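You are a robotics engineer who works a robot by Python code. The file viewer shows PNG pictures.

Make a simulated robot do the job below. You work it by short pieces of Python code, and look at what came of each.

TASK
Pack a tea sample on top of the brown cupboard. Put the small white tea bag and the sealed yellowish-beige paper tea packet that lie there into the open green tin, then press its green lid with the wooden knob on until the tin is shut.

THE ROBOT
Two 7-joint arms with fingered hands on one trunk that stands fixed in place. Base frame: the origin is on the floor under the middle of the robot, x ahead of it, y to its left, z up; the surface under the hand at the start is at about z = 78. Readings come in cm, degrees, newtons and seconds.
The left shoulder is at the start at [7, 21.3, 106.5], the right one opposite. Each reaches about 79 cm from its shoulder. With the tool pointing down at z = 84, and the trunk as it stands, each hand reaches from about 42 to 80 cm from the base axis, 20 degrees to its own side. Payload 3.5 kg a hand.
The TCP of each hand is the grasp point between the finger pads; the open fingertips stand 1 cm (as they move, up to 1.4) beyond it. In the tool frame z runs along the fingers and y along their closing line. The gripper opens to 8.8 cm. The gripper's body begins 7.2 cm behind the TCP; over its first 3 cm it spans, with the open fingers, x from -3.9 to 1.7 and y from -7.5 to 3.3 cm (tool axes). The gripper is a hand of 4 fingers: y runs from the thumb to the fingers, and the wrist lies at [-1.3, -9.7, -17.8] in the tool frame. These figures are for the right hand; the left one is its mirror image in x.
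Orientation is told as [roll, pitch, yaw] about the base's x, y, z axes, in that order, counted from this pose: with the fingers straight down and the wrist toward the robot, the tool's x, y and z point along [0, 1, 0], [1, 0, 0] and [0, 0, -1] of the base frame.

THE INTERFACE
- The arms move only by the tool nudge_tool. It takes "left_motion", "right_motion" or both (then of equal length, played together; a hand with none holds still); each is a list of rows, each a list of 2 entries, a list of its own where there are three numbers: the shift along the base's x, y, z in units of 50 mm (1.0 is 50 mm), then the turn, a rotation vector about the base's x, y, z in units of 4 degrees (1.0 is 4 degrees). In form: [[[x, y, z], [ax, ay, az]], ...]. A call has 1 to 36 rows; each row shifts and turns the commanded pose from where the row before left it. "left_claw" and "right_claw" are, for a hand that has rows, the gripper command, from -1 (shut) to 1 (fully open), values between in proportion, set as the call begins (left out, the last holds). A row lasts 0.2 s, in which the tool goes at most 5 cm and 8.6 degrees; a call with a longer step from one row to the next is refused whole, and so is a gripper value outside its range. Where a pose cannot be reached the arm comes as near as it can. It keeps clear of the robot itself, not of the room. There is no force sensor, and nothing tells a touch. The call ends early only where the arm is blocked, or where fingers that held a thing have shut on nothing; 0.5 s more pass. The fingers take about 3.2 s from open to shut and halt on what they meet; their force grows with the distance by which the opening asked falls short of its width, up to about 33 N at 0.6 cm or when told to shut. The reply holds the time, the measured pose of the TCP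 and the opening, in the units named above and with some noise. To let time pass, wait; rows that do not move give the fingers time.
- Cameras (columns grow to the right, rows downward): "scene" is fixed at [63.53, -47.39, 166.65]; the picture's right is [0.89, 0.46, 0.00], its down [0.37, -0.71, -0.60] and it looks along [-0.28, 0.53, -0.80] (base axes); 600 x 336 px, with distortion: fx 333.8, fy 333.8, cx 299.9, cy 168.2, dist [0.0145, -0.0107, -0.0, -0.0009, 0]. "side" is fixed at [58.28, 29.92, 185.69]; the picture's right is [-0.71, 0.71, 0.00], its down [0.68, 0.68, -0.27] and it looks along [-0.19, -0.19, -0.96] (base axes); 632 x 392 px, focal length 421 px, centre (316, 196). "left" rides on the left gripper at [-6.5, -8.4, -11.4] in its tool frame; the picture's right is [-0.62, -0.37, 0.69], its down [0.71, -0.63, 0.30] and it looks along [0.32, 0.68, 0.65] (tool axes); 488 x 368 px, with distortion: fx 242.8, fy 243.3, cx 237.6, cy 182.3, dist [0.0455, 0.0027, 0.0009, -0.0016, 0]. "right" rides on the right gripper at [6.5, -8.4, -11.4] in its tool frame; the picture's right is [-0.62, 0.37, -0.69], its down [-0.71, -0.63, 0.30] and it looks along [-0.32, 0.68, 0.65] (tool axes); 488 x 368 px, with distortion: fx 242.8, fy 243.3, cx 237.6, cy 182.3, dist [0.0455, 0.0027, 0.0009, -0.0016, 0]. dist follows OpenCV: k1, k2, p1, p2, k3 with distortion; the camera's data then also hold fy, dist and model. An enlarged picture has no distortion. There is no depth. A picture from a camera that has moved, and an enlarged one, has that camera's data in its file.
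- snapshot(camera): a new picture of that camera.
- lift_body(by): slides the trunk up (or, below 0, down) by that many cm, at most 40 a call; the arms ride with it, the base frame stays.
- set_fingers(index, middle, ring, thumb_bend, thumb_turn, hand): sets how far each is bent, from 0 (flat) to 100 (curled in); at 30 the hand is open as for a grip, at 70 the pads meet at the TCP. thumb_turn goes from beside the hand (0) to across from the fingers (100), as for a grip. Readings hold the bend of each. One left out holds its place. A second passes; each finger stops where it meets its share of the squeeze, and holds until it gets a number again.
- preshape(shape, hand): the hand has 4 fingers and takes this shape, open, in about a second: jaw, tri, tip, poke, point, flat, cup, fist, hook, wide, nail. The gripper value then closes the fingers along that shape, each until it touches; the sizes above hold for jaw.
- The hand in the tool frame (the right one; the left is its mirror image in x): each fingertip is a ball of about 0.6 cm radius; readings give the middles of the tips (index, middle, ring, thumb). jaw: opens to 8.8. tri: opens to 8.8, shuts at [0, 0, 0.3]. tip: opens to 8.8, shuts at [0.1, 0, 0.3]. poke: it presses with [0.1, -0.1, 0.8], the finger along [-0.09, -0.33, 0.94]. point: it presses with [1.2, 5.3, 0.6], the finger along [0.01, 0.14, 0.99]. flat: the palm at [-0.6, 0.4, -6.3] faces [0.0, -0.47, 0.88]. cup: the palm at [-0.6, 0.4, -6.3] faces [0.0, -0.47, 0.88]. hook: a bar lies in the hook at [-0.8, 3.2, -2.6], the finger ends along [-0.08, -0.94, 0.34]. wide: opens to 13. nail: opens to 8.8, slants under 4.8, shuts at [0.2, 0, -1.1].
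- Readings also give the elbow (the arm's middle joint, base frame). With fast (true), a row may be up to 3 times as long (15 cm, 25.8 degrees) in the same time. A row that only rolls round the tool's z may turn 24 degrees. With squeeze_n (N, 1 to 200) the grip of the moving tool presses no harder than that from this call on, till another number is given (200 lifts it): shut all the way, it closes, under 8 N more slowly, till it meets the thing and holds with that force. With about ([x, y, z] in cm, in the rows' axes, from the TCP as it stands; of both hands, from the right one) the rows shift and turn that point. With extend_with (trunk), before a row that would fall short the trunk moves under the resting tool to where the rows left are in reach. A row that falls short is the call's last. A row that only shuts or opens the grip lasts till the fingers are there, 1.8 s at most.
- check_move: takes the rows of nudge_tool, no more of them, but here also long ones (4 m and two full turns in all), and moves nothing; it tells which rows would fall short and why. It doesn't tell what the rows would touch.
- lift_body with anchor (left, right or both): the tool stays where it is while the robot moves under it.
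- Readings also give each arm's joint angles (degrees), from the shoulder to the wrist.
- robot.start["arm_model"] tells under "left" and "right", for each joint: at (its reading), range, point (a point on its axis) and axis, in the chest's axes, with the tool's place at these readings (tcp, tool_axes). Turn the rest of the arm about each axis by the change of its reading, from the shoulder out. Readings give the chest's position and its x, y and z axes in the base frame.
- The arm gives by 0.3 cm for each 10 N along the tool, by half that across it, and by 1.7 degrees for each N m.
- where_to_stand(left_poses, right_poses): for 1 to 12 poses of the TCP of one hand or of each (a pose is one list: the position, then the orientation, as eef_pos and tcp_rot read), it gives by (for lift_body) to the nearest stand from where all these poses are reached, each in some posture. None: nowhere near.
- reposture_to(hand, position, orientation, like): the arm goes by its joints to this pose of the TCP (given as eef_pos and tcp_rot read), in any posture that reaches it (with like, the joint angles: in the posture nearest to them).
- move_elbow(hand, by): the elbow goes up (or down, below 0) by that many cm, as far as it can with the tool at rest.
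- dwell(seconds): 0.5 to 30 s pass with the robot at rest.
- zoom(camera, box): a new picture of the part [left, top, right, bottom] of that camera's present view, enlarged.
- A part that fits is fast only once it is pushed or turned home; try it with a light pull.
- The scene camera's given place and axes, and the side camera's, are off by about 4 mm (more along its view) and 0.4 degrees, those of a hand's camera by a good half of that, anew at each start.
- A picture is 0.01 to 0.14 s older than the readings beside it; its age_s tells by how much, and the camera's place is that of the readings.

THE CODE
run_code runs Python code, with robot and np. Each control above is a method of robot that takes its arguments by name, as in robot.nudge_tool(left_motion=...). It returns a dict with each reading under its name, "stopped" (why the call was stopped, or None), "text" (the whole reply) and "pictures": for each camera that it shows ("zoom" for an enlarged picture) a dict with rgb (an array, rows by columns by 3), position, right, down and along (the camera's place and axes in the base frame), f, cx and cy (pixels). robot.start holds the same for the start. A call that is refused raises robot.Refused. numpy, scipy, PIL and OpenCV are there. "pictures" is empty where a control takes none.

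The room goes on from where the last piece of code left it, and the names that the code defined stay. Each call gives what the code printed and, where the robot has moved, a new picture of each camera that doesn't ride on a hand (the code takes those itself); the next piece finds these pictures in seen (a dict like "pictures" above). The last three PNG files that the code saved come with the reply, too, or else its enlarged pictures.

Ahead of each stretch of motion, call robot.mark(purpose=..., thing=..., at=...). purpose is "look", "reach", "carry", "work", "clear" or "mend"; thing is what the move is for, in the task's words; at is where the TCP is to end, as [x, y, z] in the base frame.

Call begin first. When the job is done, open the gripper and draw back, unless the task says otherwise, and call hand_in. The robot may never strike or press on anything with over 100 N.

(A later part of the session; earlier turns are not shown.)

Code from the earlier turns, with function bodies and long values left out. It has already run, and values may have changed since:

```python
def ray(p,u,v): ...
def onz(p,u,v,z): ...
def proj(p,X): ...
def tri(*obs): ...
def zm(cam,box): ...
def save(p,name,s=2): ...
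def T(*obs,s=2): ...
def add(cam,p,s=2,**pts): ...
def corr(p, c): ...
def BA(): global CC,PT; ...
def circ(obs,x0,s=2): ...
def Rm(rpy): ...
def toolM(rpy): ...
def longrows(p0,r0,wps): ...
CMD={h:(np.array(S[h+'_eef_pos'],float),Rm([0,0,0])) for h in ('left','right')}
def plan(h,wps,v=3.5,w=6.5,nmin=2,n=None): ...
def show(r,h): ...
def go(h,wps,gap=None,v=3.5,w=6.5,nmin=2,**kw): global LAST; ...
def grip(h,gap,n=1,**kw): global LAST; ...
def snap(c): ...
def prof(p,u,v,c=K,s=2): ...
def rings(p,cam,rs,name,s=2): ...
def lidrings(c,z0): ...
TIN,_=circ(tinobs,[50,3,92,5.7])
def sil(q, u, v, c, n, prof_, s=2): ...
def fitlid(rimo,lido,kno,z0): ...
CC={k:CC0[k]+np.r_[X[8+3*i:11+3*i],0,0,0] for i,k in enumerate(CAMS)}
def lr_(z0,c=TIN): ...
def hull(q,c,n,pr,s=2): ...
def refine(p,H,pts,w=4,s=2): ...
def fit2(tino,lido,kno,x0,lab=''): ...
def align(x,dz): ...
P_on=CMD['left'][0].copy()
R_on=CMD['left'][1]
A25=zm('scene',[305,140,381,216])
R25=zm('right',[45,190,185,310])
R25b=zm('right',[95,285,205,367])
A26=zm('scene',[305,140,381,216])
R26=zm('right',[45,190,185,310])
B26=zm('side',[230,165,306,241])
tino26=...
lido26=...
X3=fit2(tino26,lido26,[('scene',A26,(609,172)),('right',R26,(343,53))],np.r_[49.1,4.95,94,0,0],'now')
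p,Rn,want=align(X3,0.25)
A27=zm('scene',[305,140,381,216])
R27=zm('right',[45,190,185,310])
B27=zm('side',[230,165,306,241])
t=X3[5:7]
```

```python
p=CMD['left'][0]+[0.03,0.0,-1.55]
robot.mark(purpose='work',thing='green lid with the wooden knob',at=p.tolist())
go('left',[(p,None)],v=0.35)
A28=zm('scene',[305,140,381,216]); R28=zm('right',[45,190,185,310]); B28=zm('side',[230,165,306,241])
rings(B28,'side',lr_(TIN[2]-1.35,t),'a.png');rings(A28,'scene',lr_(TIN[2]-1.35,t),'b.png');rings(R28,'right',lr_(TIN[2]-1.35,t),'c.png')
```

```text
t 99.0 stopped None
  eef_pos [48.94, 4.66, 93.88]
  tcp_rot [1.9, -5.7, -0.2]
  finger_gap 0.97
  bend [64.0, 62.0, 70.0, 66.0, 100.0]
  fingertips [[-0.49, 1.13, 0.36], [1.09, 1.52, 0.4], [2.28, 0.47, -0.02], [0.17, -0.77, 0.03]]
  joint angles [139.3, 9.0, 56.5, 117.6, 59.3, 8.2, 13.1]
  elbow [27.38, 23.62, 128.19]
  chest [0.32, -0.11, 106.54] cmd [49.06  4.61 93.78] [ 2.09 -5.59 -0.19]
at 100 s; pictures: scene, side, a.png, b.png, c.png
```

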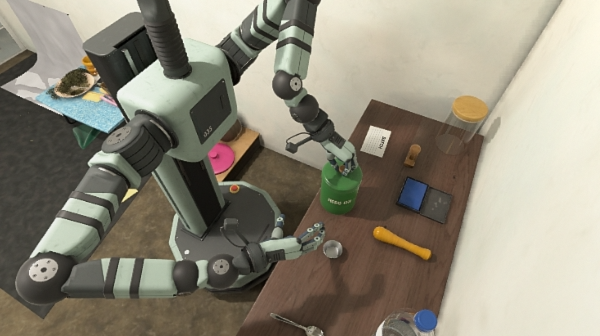

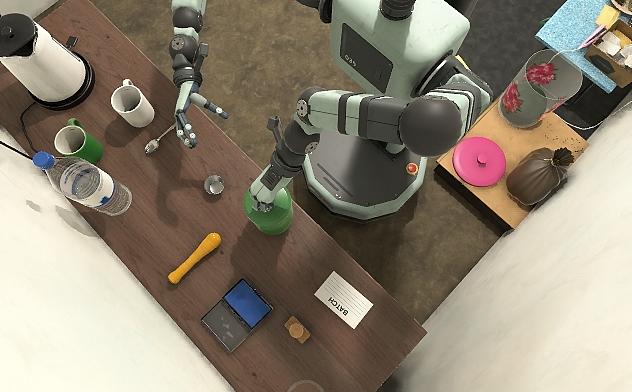

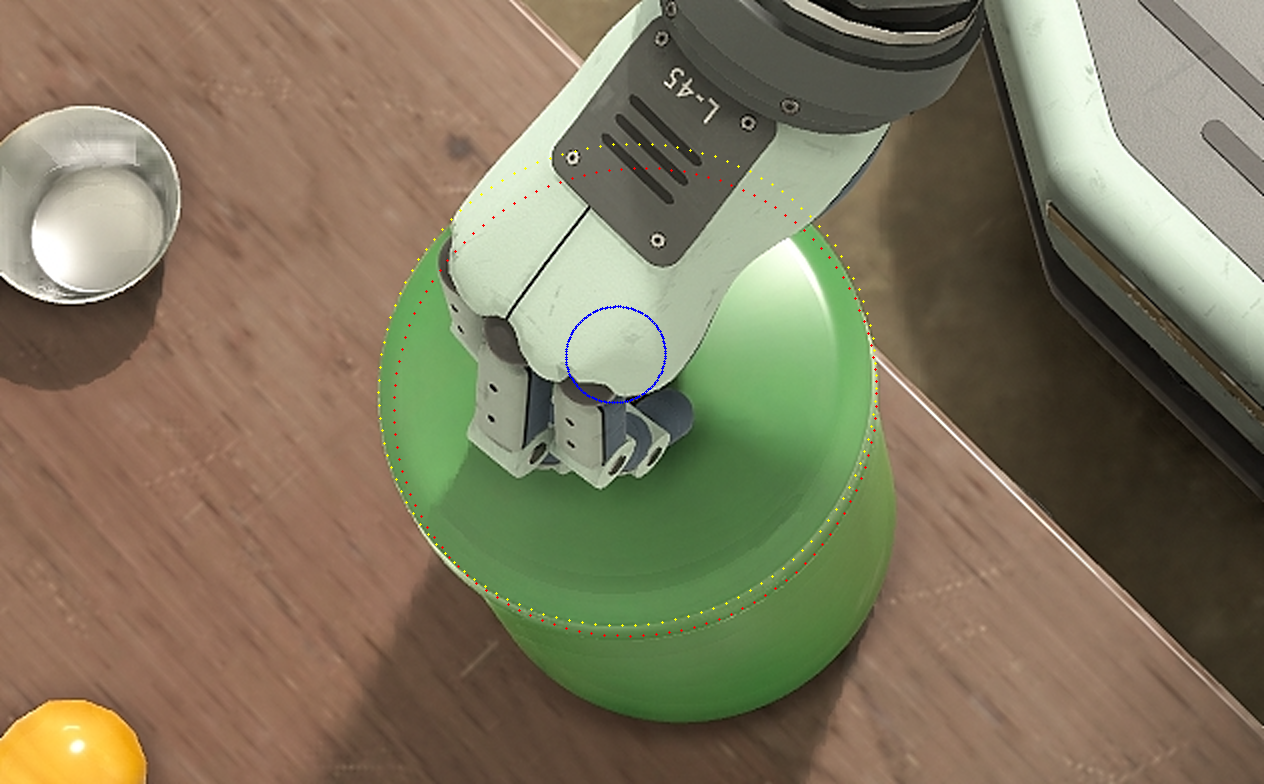

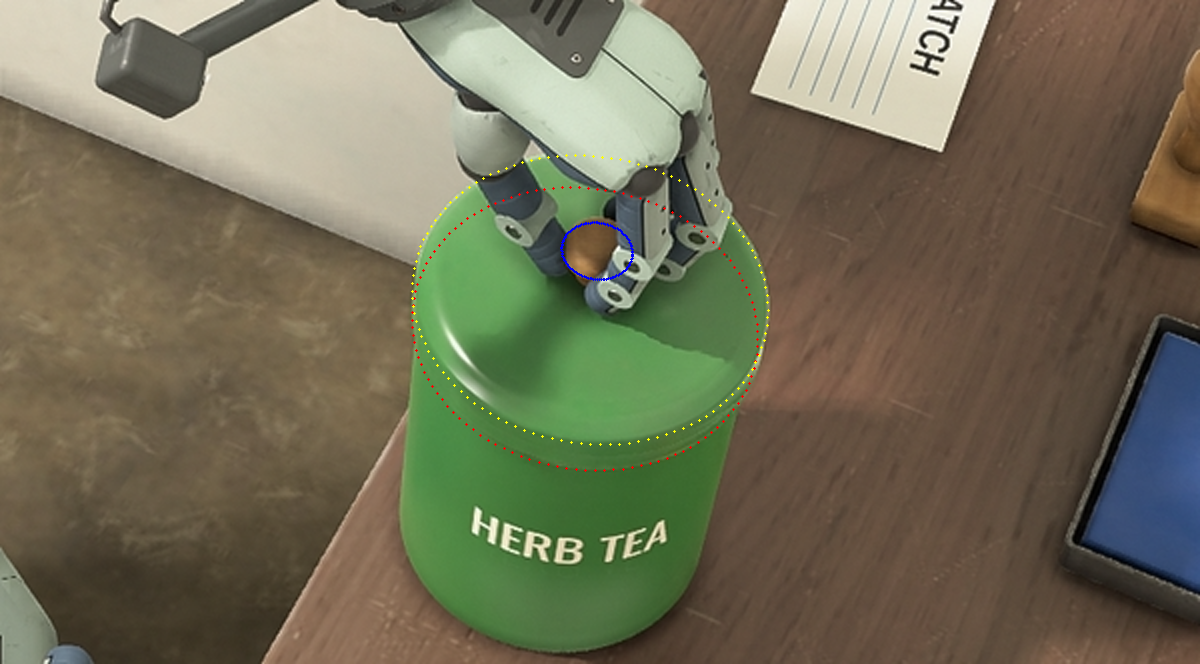

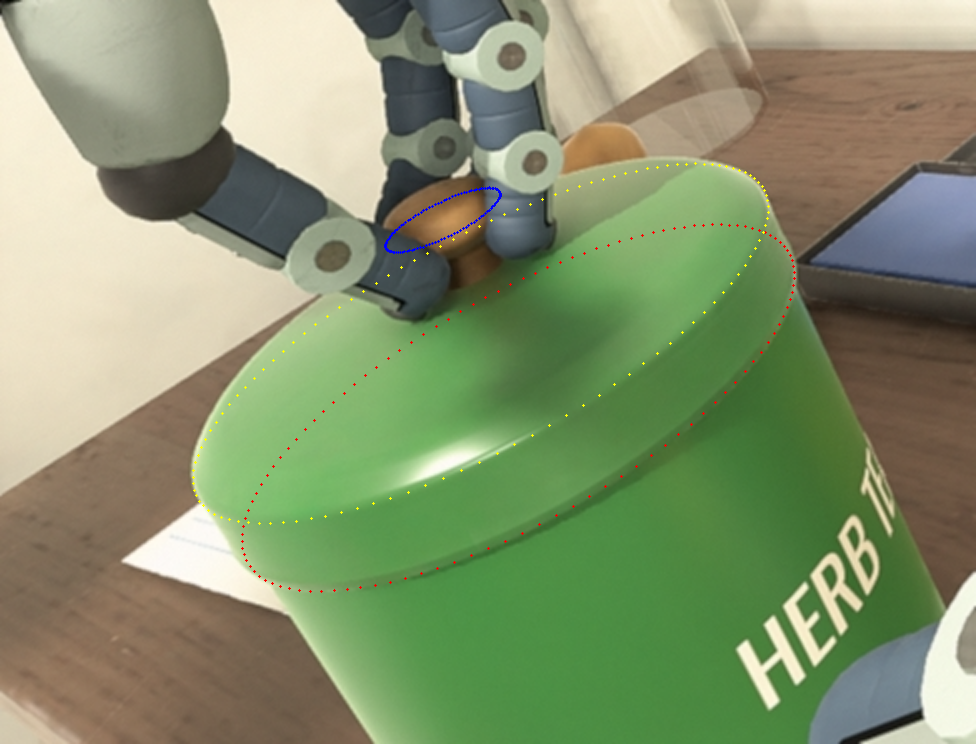

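```python
p0,r0=CMD['left']; rv=(r0.inv()).as_rotvec(degrees=True)
fr=np.array([0.12,0.26,0.36,0.26]); dz=[0.2,0.15,0,-0.1]; dxy=np.array([49.33,4.85])-p0[:2]
rows=[[[dxy[0]*f/5,dxy[1]*f/5,d/5],(rv*f/4).tolist()] for f,d in zip(fr,dz)]
robot.mark(purpose='work',thing='green lid with the wooden knob',at=[49.33,4.85,94.0])
LAST=robot.nudge_tool(left_motion=rows,left_claw=3.6/4.4-1,squeeze_n=200); CMD['left']=(p0+np.r_[dxy,sum(dz)],Rm([0,0,0])); show(LAST,'left')
A29=zm('scene',[305,140,381,216]); R29=zm('right',[45,190,185,310]); L29=zm('left',[175,125,415,345])
save(L29,'a.png');rings(A29,'scene',lr_(TIN[2]-1.45,t),'b.png');rings(R29,'right',lr_(TIN[2]-1.45,t),'c.png')
```

```text
t 101.4 stopped None
  eef_pos [49.28, 5.17, 94.15]
  tcp_rot [-0.2, 0.0, -0.2]
  finger_gap 3.58
  bend [52.0, 52.0, 57.0, 58.0, 100.0]
  fingertips [[-0.54, 2.6, 0.27], [0.99, 2.66, 0.3], [2.31, 2.11, -0.03], [0.09, -2.53, 0.22]]
  joint angles [138.5, 12.4, 56.4, 113.7, 56.9, 1.6, 7.5]
  elbow [27.5, 25.43, 127.52]
  chest [0.33, -0.09, 106.53] cmd [49.33  4.85 94.03] [0. 0. 0.]
at 102 s; pictures: scene, side, a.png, b.png, c.png
```

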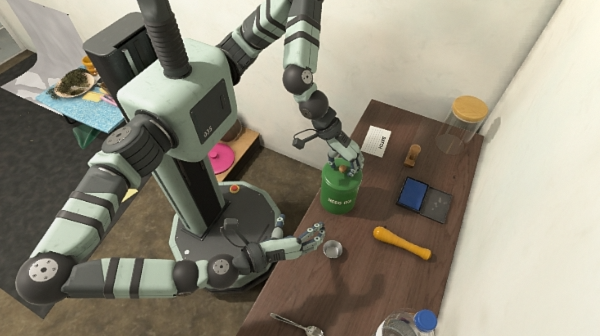

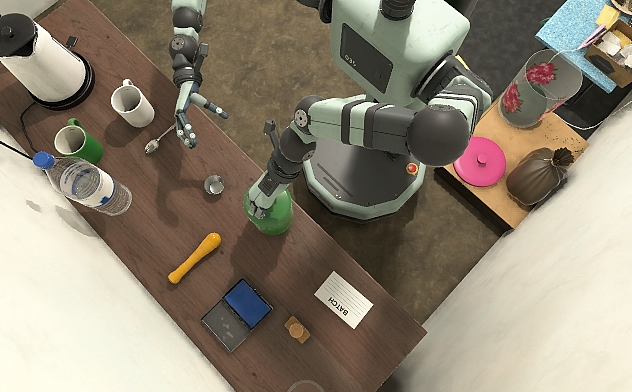

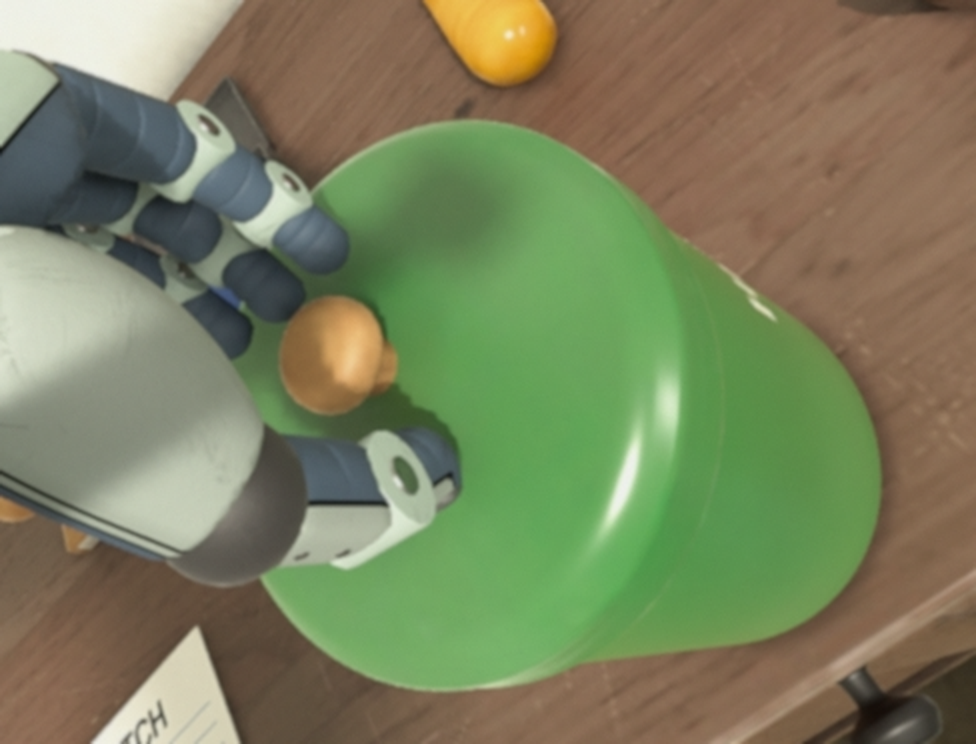

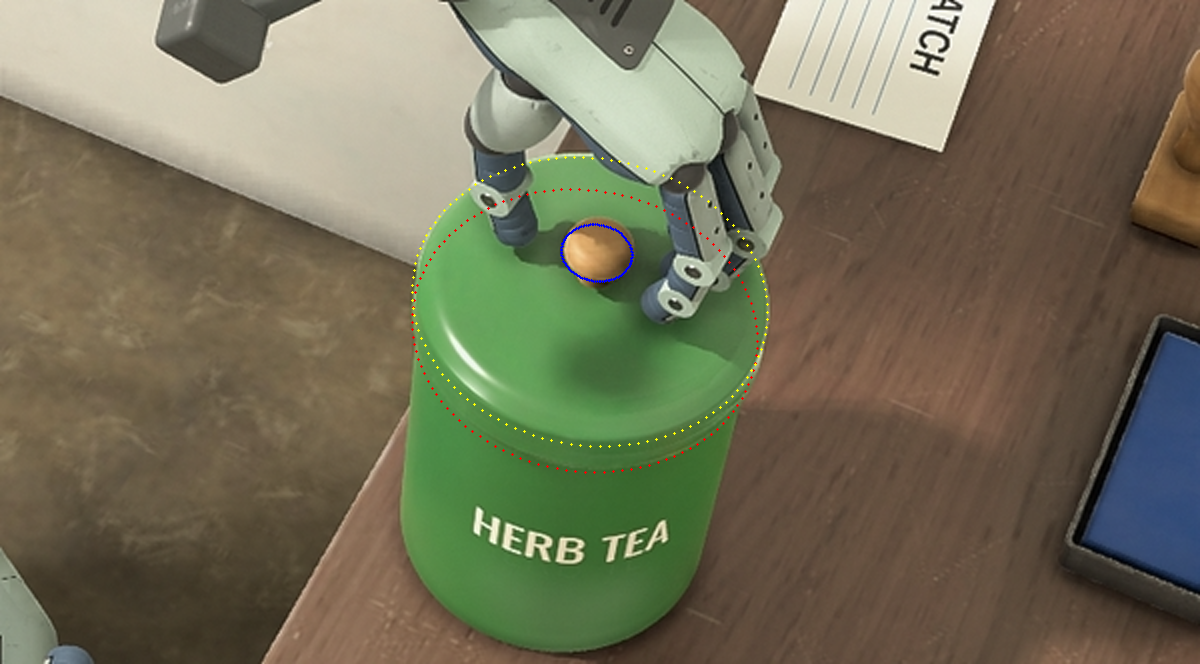

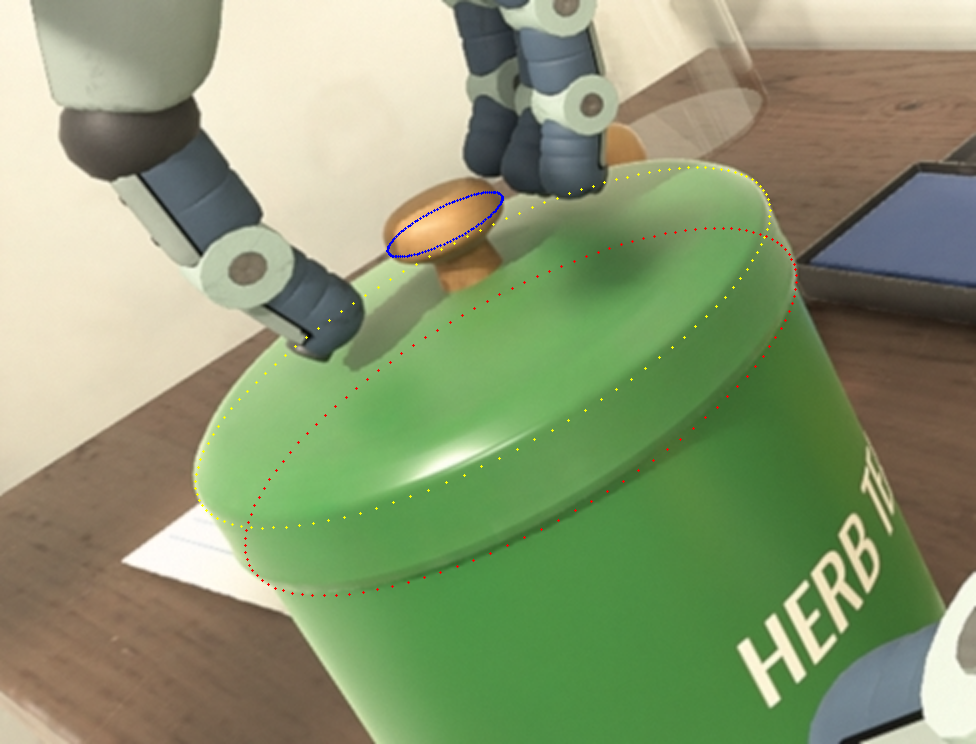

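```python
Ak0=zm('scene',[315,150,371,206]); Rk0=zm('right',[75,200,155,260])
robot.mark(purpose='work',thing='green lid with the wooden knob',at=[49.3,4.85,92.1])
go('left',[([49.3,4.8,93.5],None),([49.3,4.88,92.1],[0.2,0.3,0])],v=0.35)
Ak1=zm('scene',[315,150,371,206]); R30=zm('right',[45,190,185,310])
save(Ak0,'a.png');save(Ak1,'b.png');rings(R30,'right',lr_(TIN[2]-1.45,t),'c.png')
```

```text
t 106.7 stopped None
  eef_pos [49.15, 4.67, 93.73]
  tcp_rot [-0.5, -0.8, 0.0]
  finger_gap 3.43
  bend [54.0, 54.0, 54.0, 55.0, 100.0]
  fingertips [[-0.46, 2.25, 0.3], [0.9, 2.42, 0.27], [2.28, 2.39, 0.0], [-0.02, -2.44, 0.32]]
  joint angles [137.5, 11.8, 55.8, 113.5, 56.2, 3.3, 8.0]
  elbow [27.89, 24.77, 127.1]
  chest [-0.08, -0.16, 106.54] cmd [49.3   4.88 92.1 ] [0.2 0.3 0. ]
at 107 s; pictures: scene, side, a.png, b.png, c.png
```

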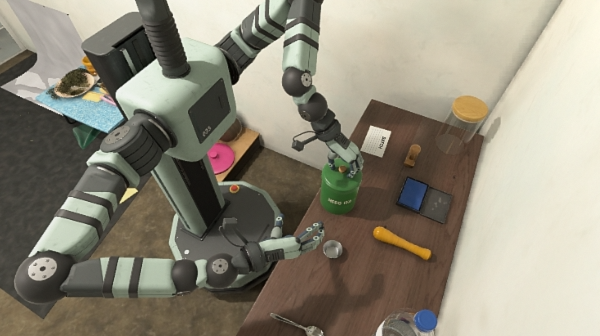

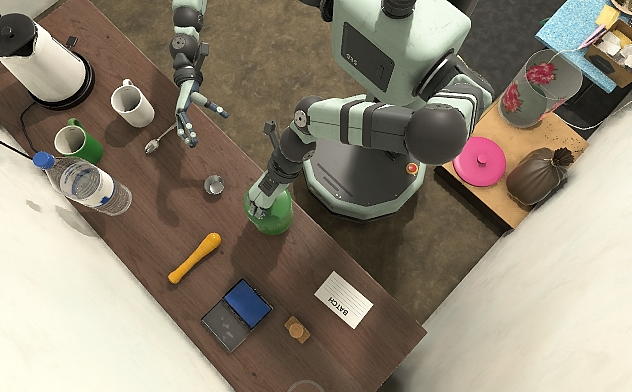

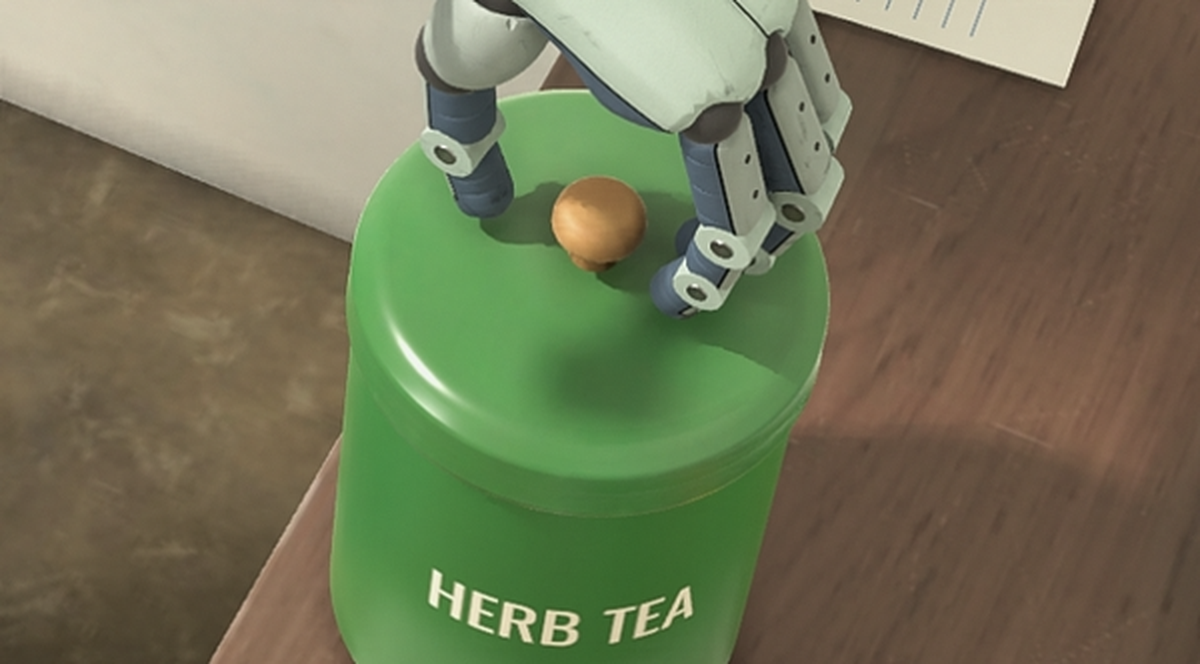

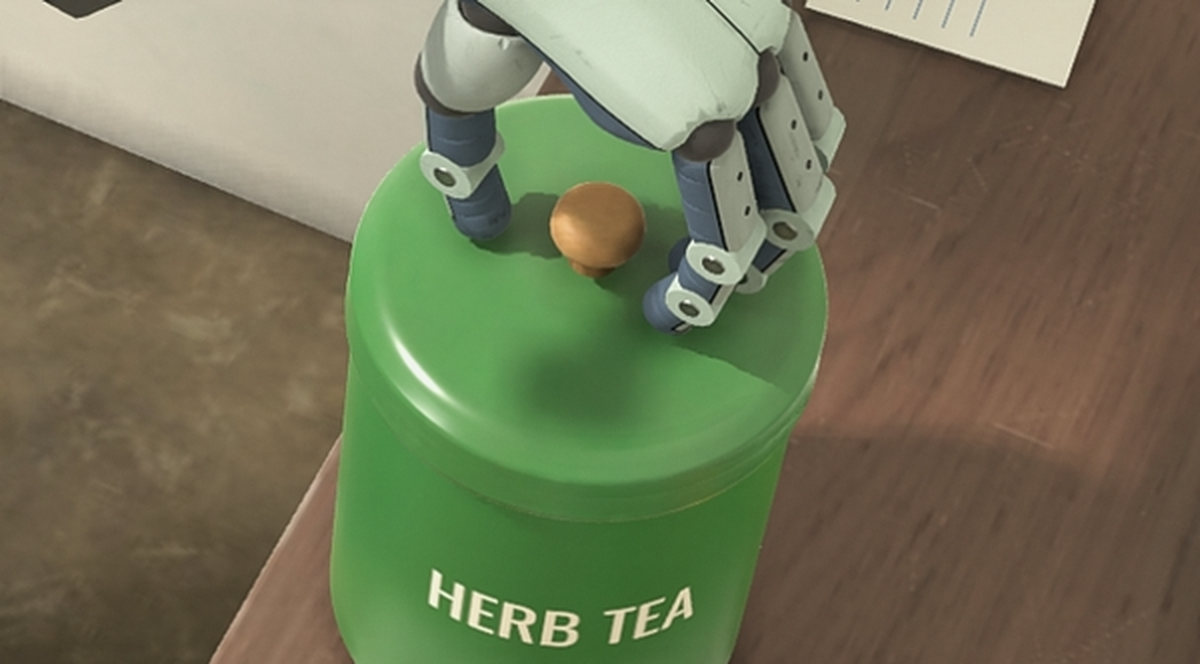

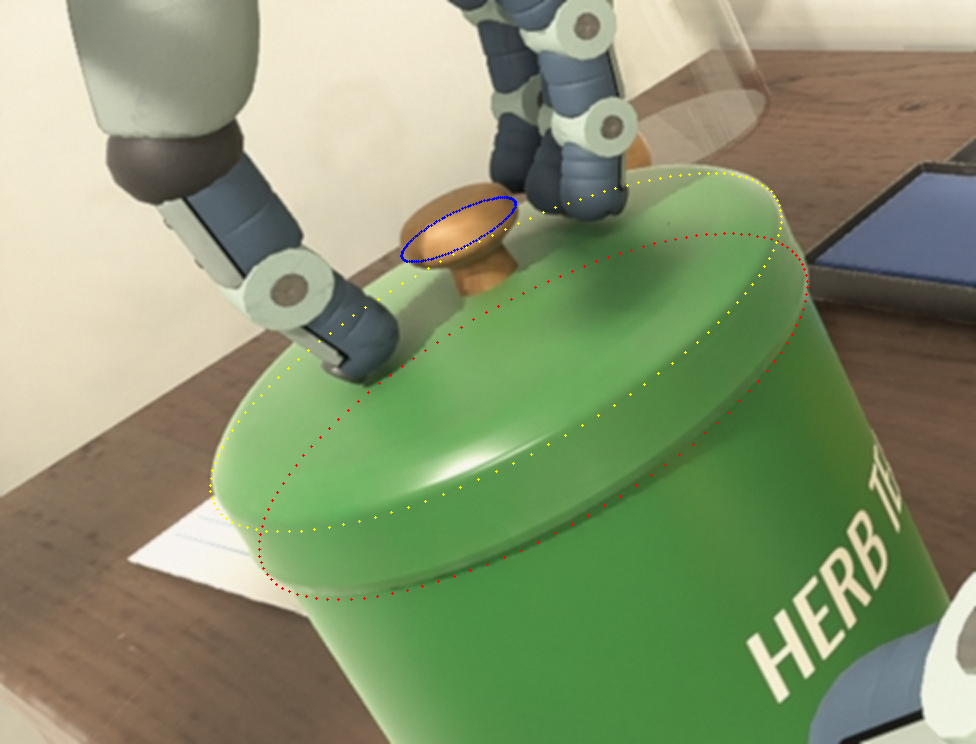

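```python
robot.mark(purpose='clear',thing='green lid with the wooden knob',at=[49.3,4.85,94.6])
go('left',[([49.3,4.8,93.6],[0,0,0]),([49.3,4.85,94.6],None)],v=0.6)
Ak2=zm('scene',[315,150,371,206]); Rk2=zm('right',[75,200,155,260])
def knobc(p):
    im=np.asarray(p['rgb']).astype(float); m=((im[...,0]>im[...,1]+12)).astype(np.uint8)
    return m
for p in (Ak0,Ak1,Ak2):
    m=knobc(p)[80:145,268:330]; ys,xs=np.nonzero(m); print(xs.mean().round(2),ys.mean().round(2),len(xs))
print(proj(corr(Ak2,CC['scene']),[[49.15,5,94.2],[49.15,5,94.1]]))
save(Rk0,'a.png');save(Rk2,'b.png');save(Ak2,'c.png')
```

```text
t 109.4 stopped None
  eef_pos [49.18, 5.0, 94.75]
  tcp_rot [0.1, 0.2, 0.0]
  finger_gap 3.49
  bend [54.0, 53.0, 54.0, 56.0, 100.0]
  fingertips [[-0.51, 2.36, 0.27], [1.04, 2.48, 0.2], [2.28, 2.39, 0.0], [-0.11, -2.41, 0.26]]
  joint angles [139.4, 12.0, 56.3, 113.3, 57.0, 0.3, 7.4]
  elbow [27.35, 25.47, 127.99]
  chest [0.29, -0.23, 106.53] cmd [49.3   4.85 94.6 ] [0. 0. 0.]
30.48 30.29 1626
29.85 33.07 1626
29.55 32.47 1630
[[298.2  111.11]
 [297.97 112.42]]
at 110 s; pictures: scene, side, a.png, b.png, c.png
```

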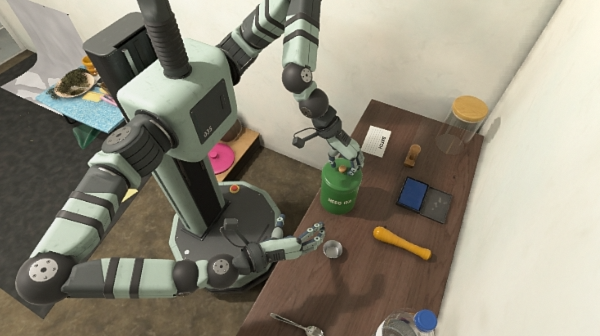

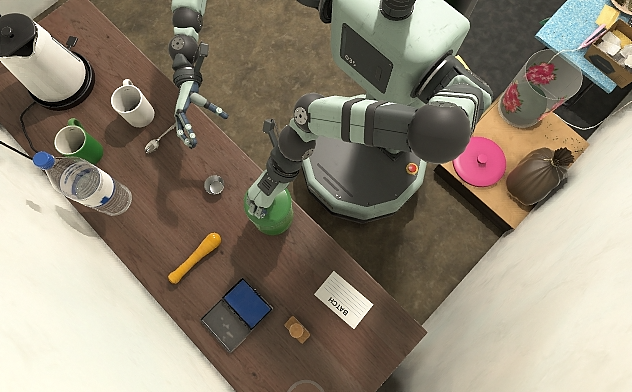

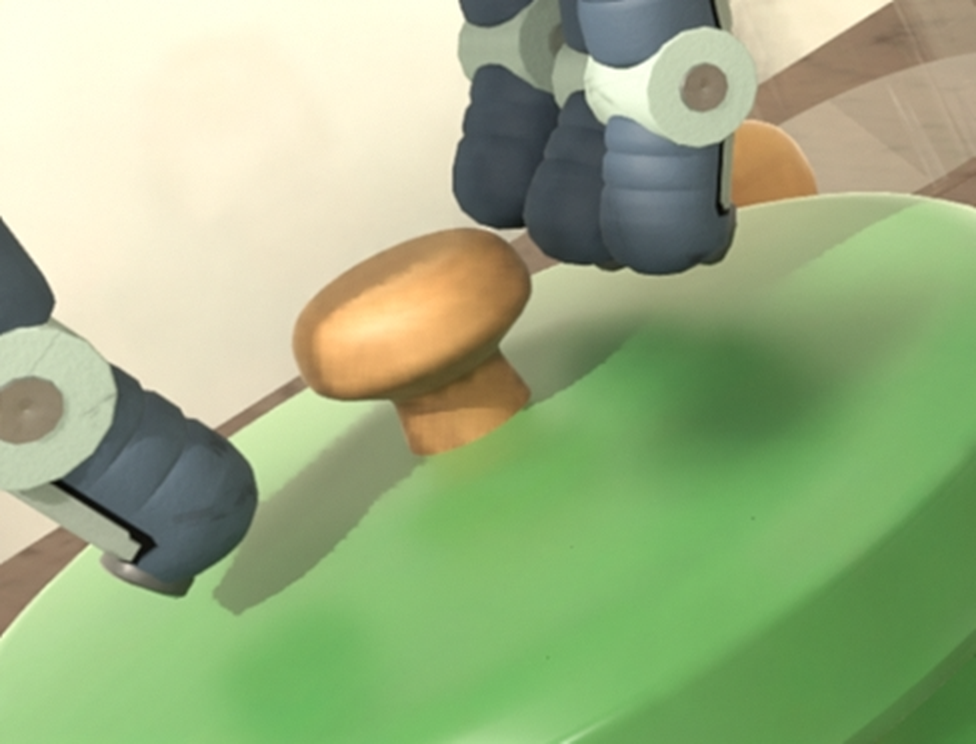

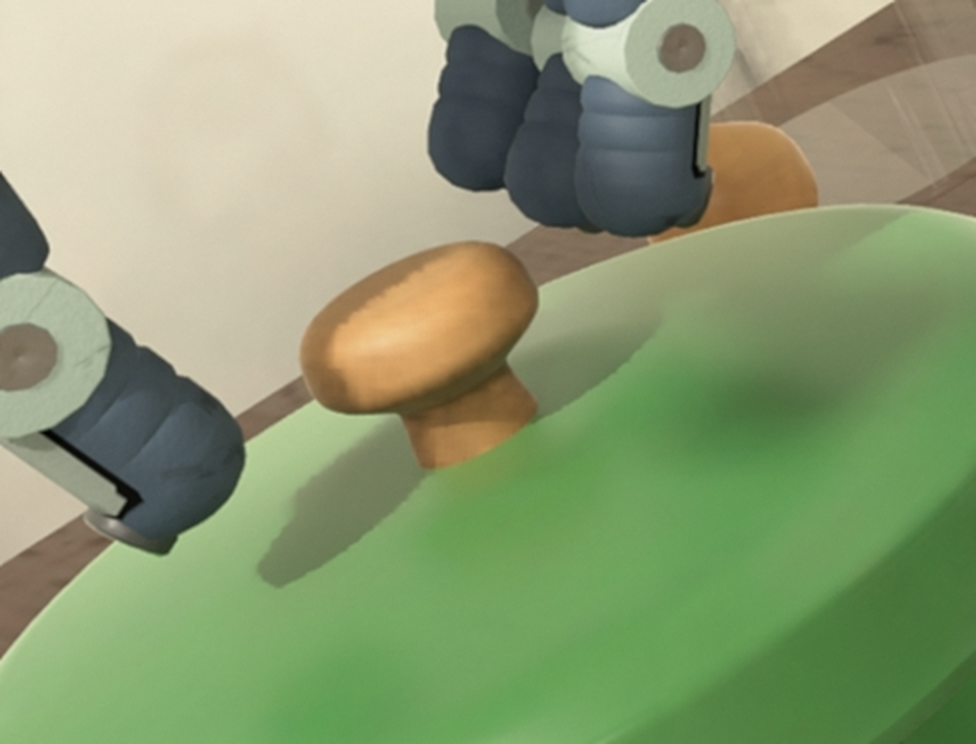

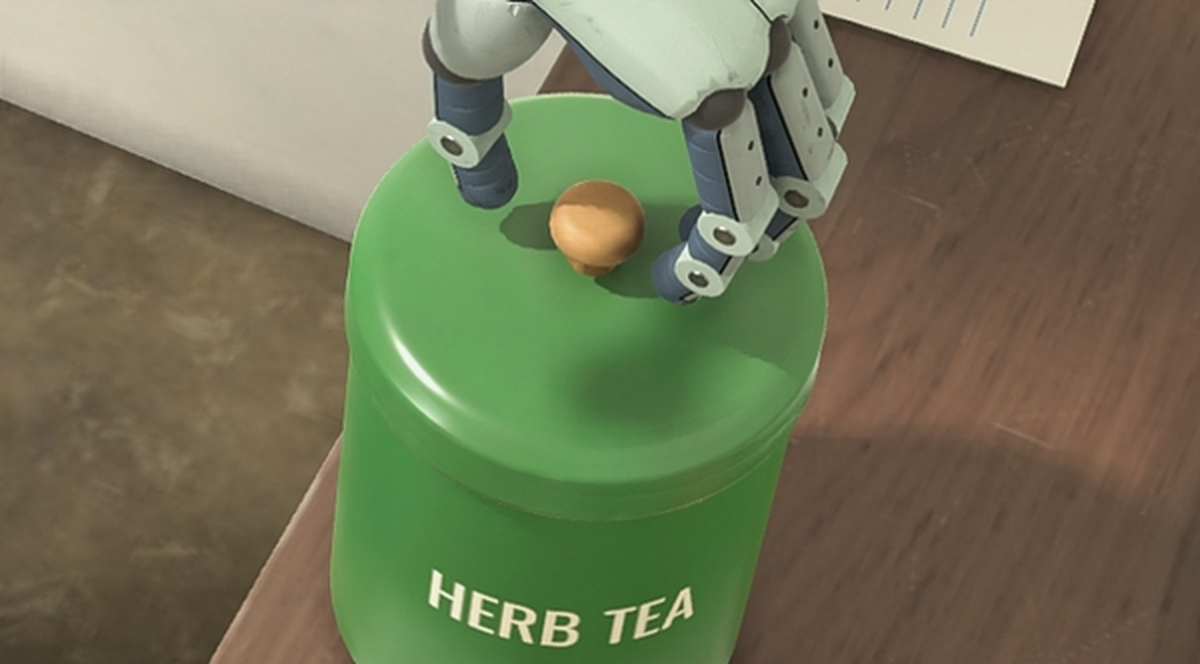

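```python
robot.mark(purpose='clear',thing='green lid with the wooden knob',at=[49,22,106])
go('left',[([49.3,5.5,99],None),([49,22,106],None)],v=3.2,gap=8.8)
Af=zm('scene',[305,140,381,216]); Rf=zm('right',[35,190,225,367]); Bf=zm('side',[230,165,306,241])
Ak3=zm('scene',[315,150,371,206]); m=knobc(Ak3)[80:145,268:330]; ys,xs=np.nonzero(m); print(xs.mean().round(2),ys.mean().round(2))
save(Af,'a.png');save(Rf,'b.png');rings(Bf,'side',lr_(TIN[2]-1.5,t),'c.png')
```

```text
t 112.8 stopped None
  eef_pos [48.85, 21.96, 105.94]
  tcp_rot [0.1, 0.2, 0.0]
  finger_gap 8.27
  bend [31.0, 30.0, 30.0, 34.0, 97.0]
  fingertips [[-0.55, 4.9, 0.15], [0.92, 4.93, 0.34], [2.3, 5.05, -0.04], [-0.07, -5.01, 0.12]]
  joint angles [157.4, 40.1, 49.6, 111.3, 63.7, -14.4, -23.8]
  elbow [18.16, 38.67, 127.94]
  chest [0.29, -0.06, 106.45] cmd [ 49.  22. 106.] [0. 0. 0.]
30.35 32.5
at 114 s; pictures: scene, side, a.png, b.png, c.png
```

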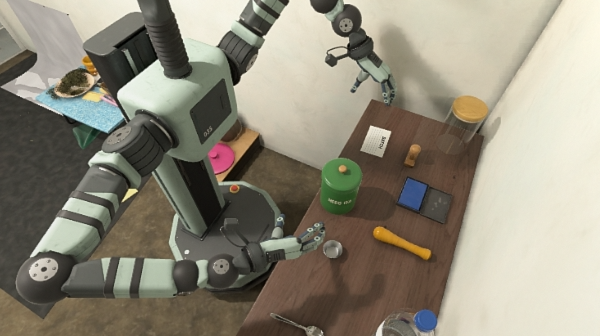

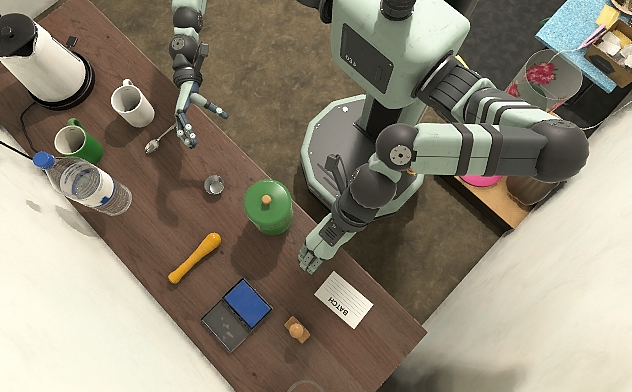

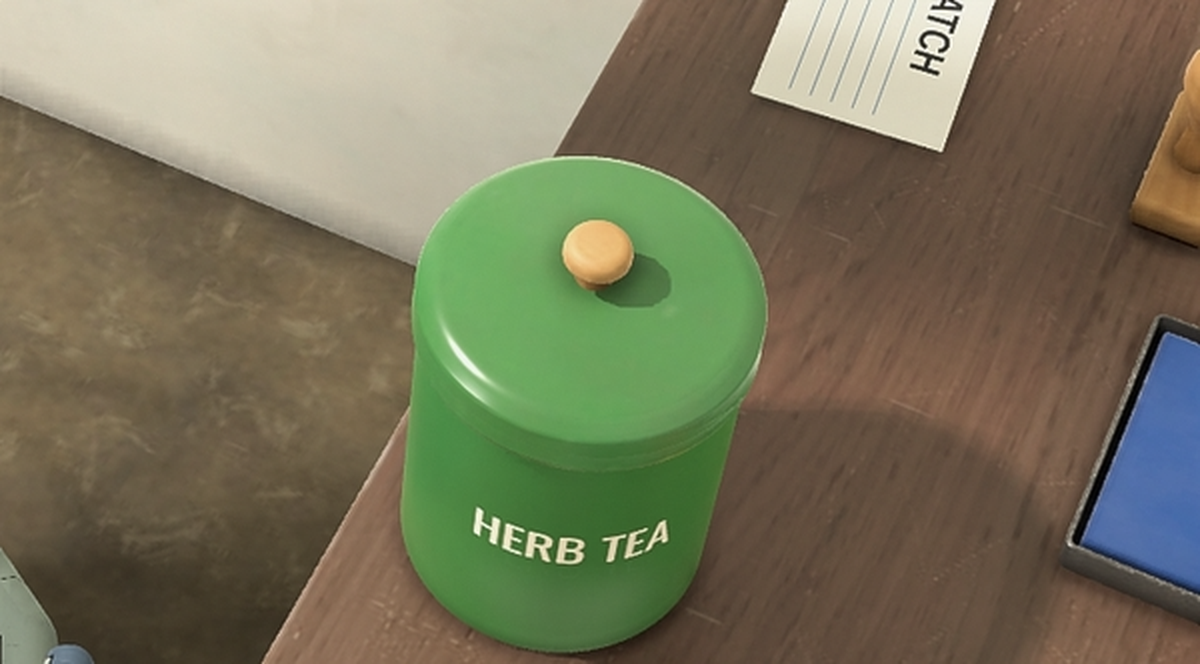

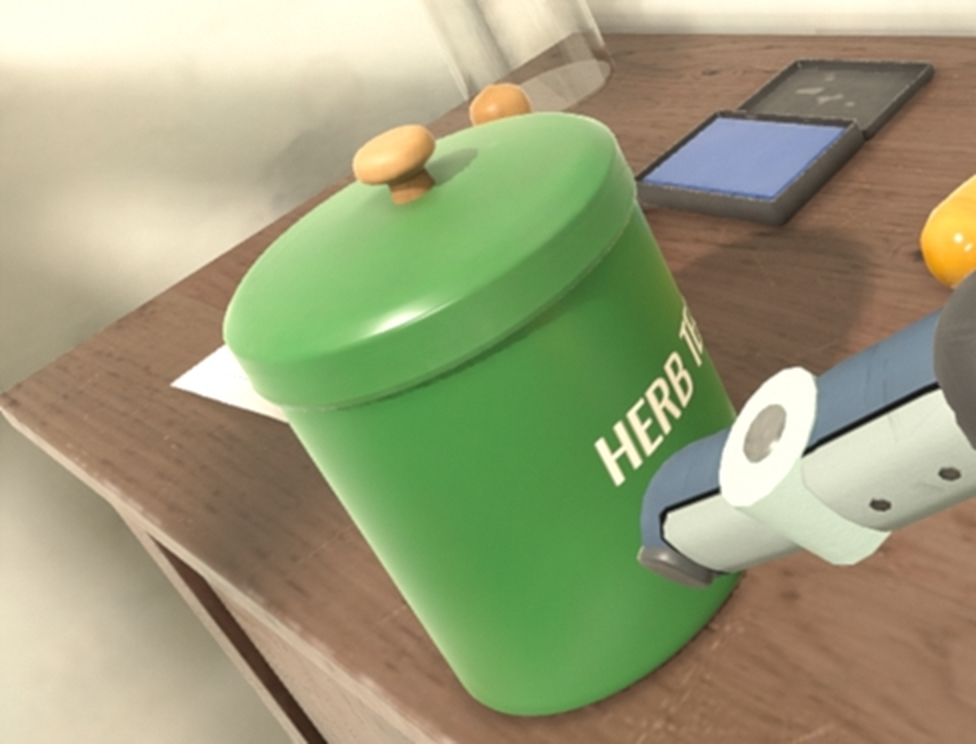

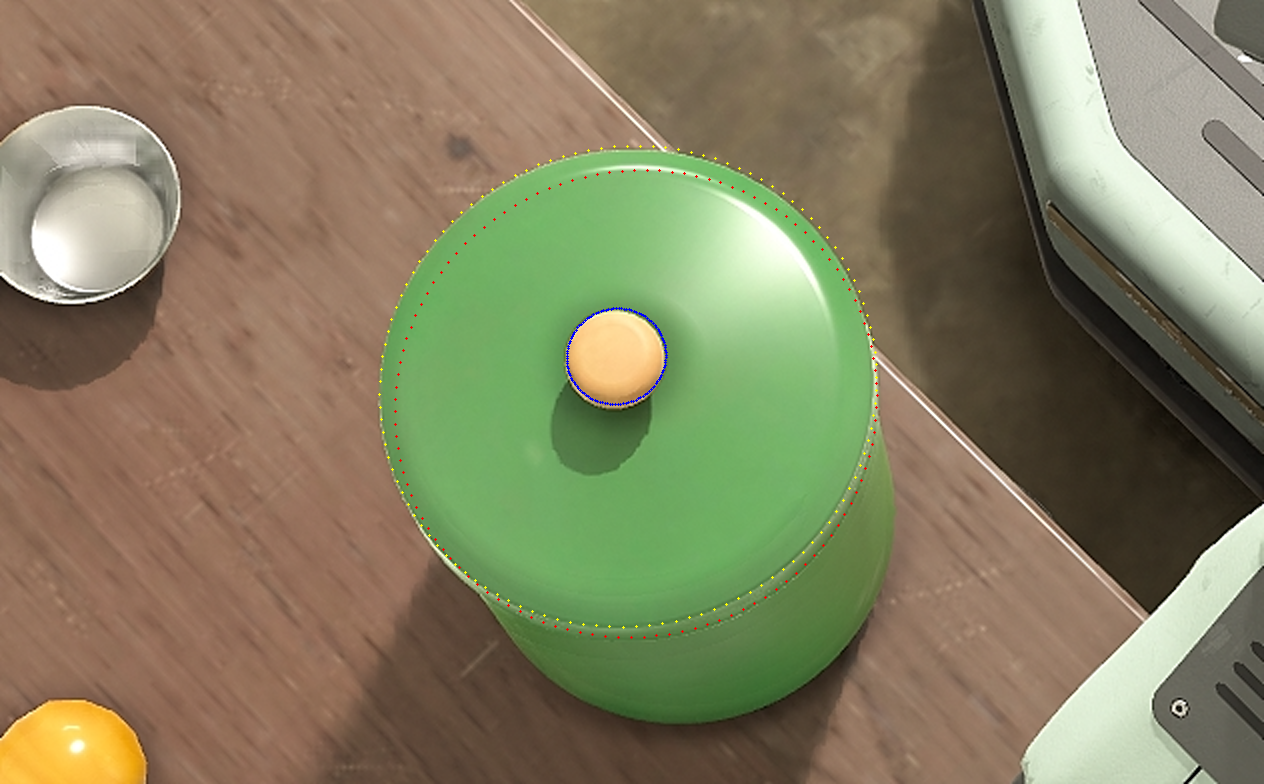

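Request:
hand_in()

```text
Handed in.
```

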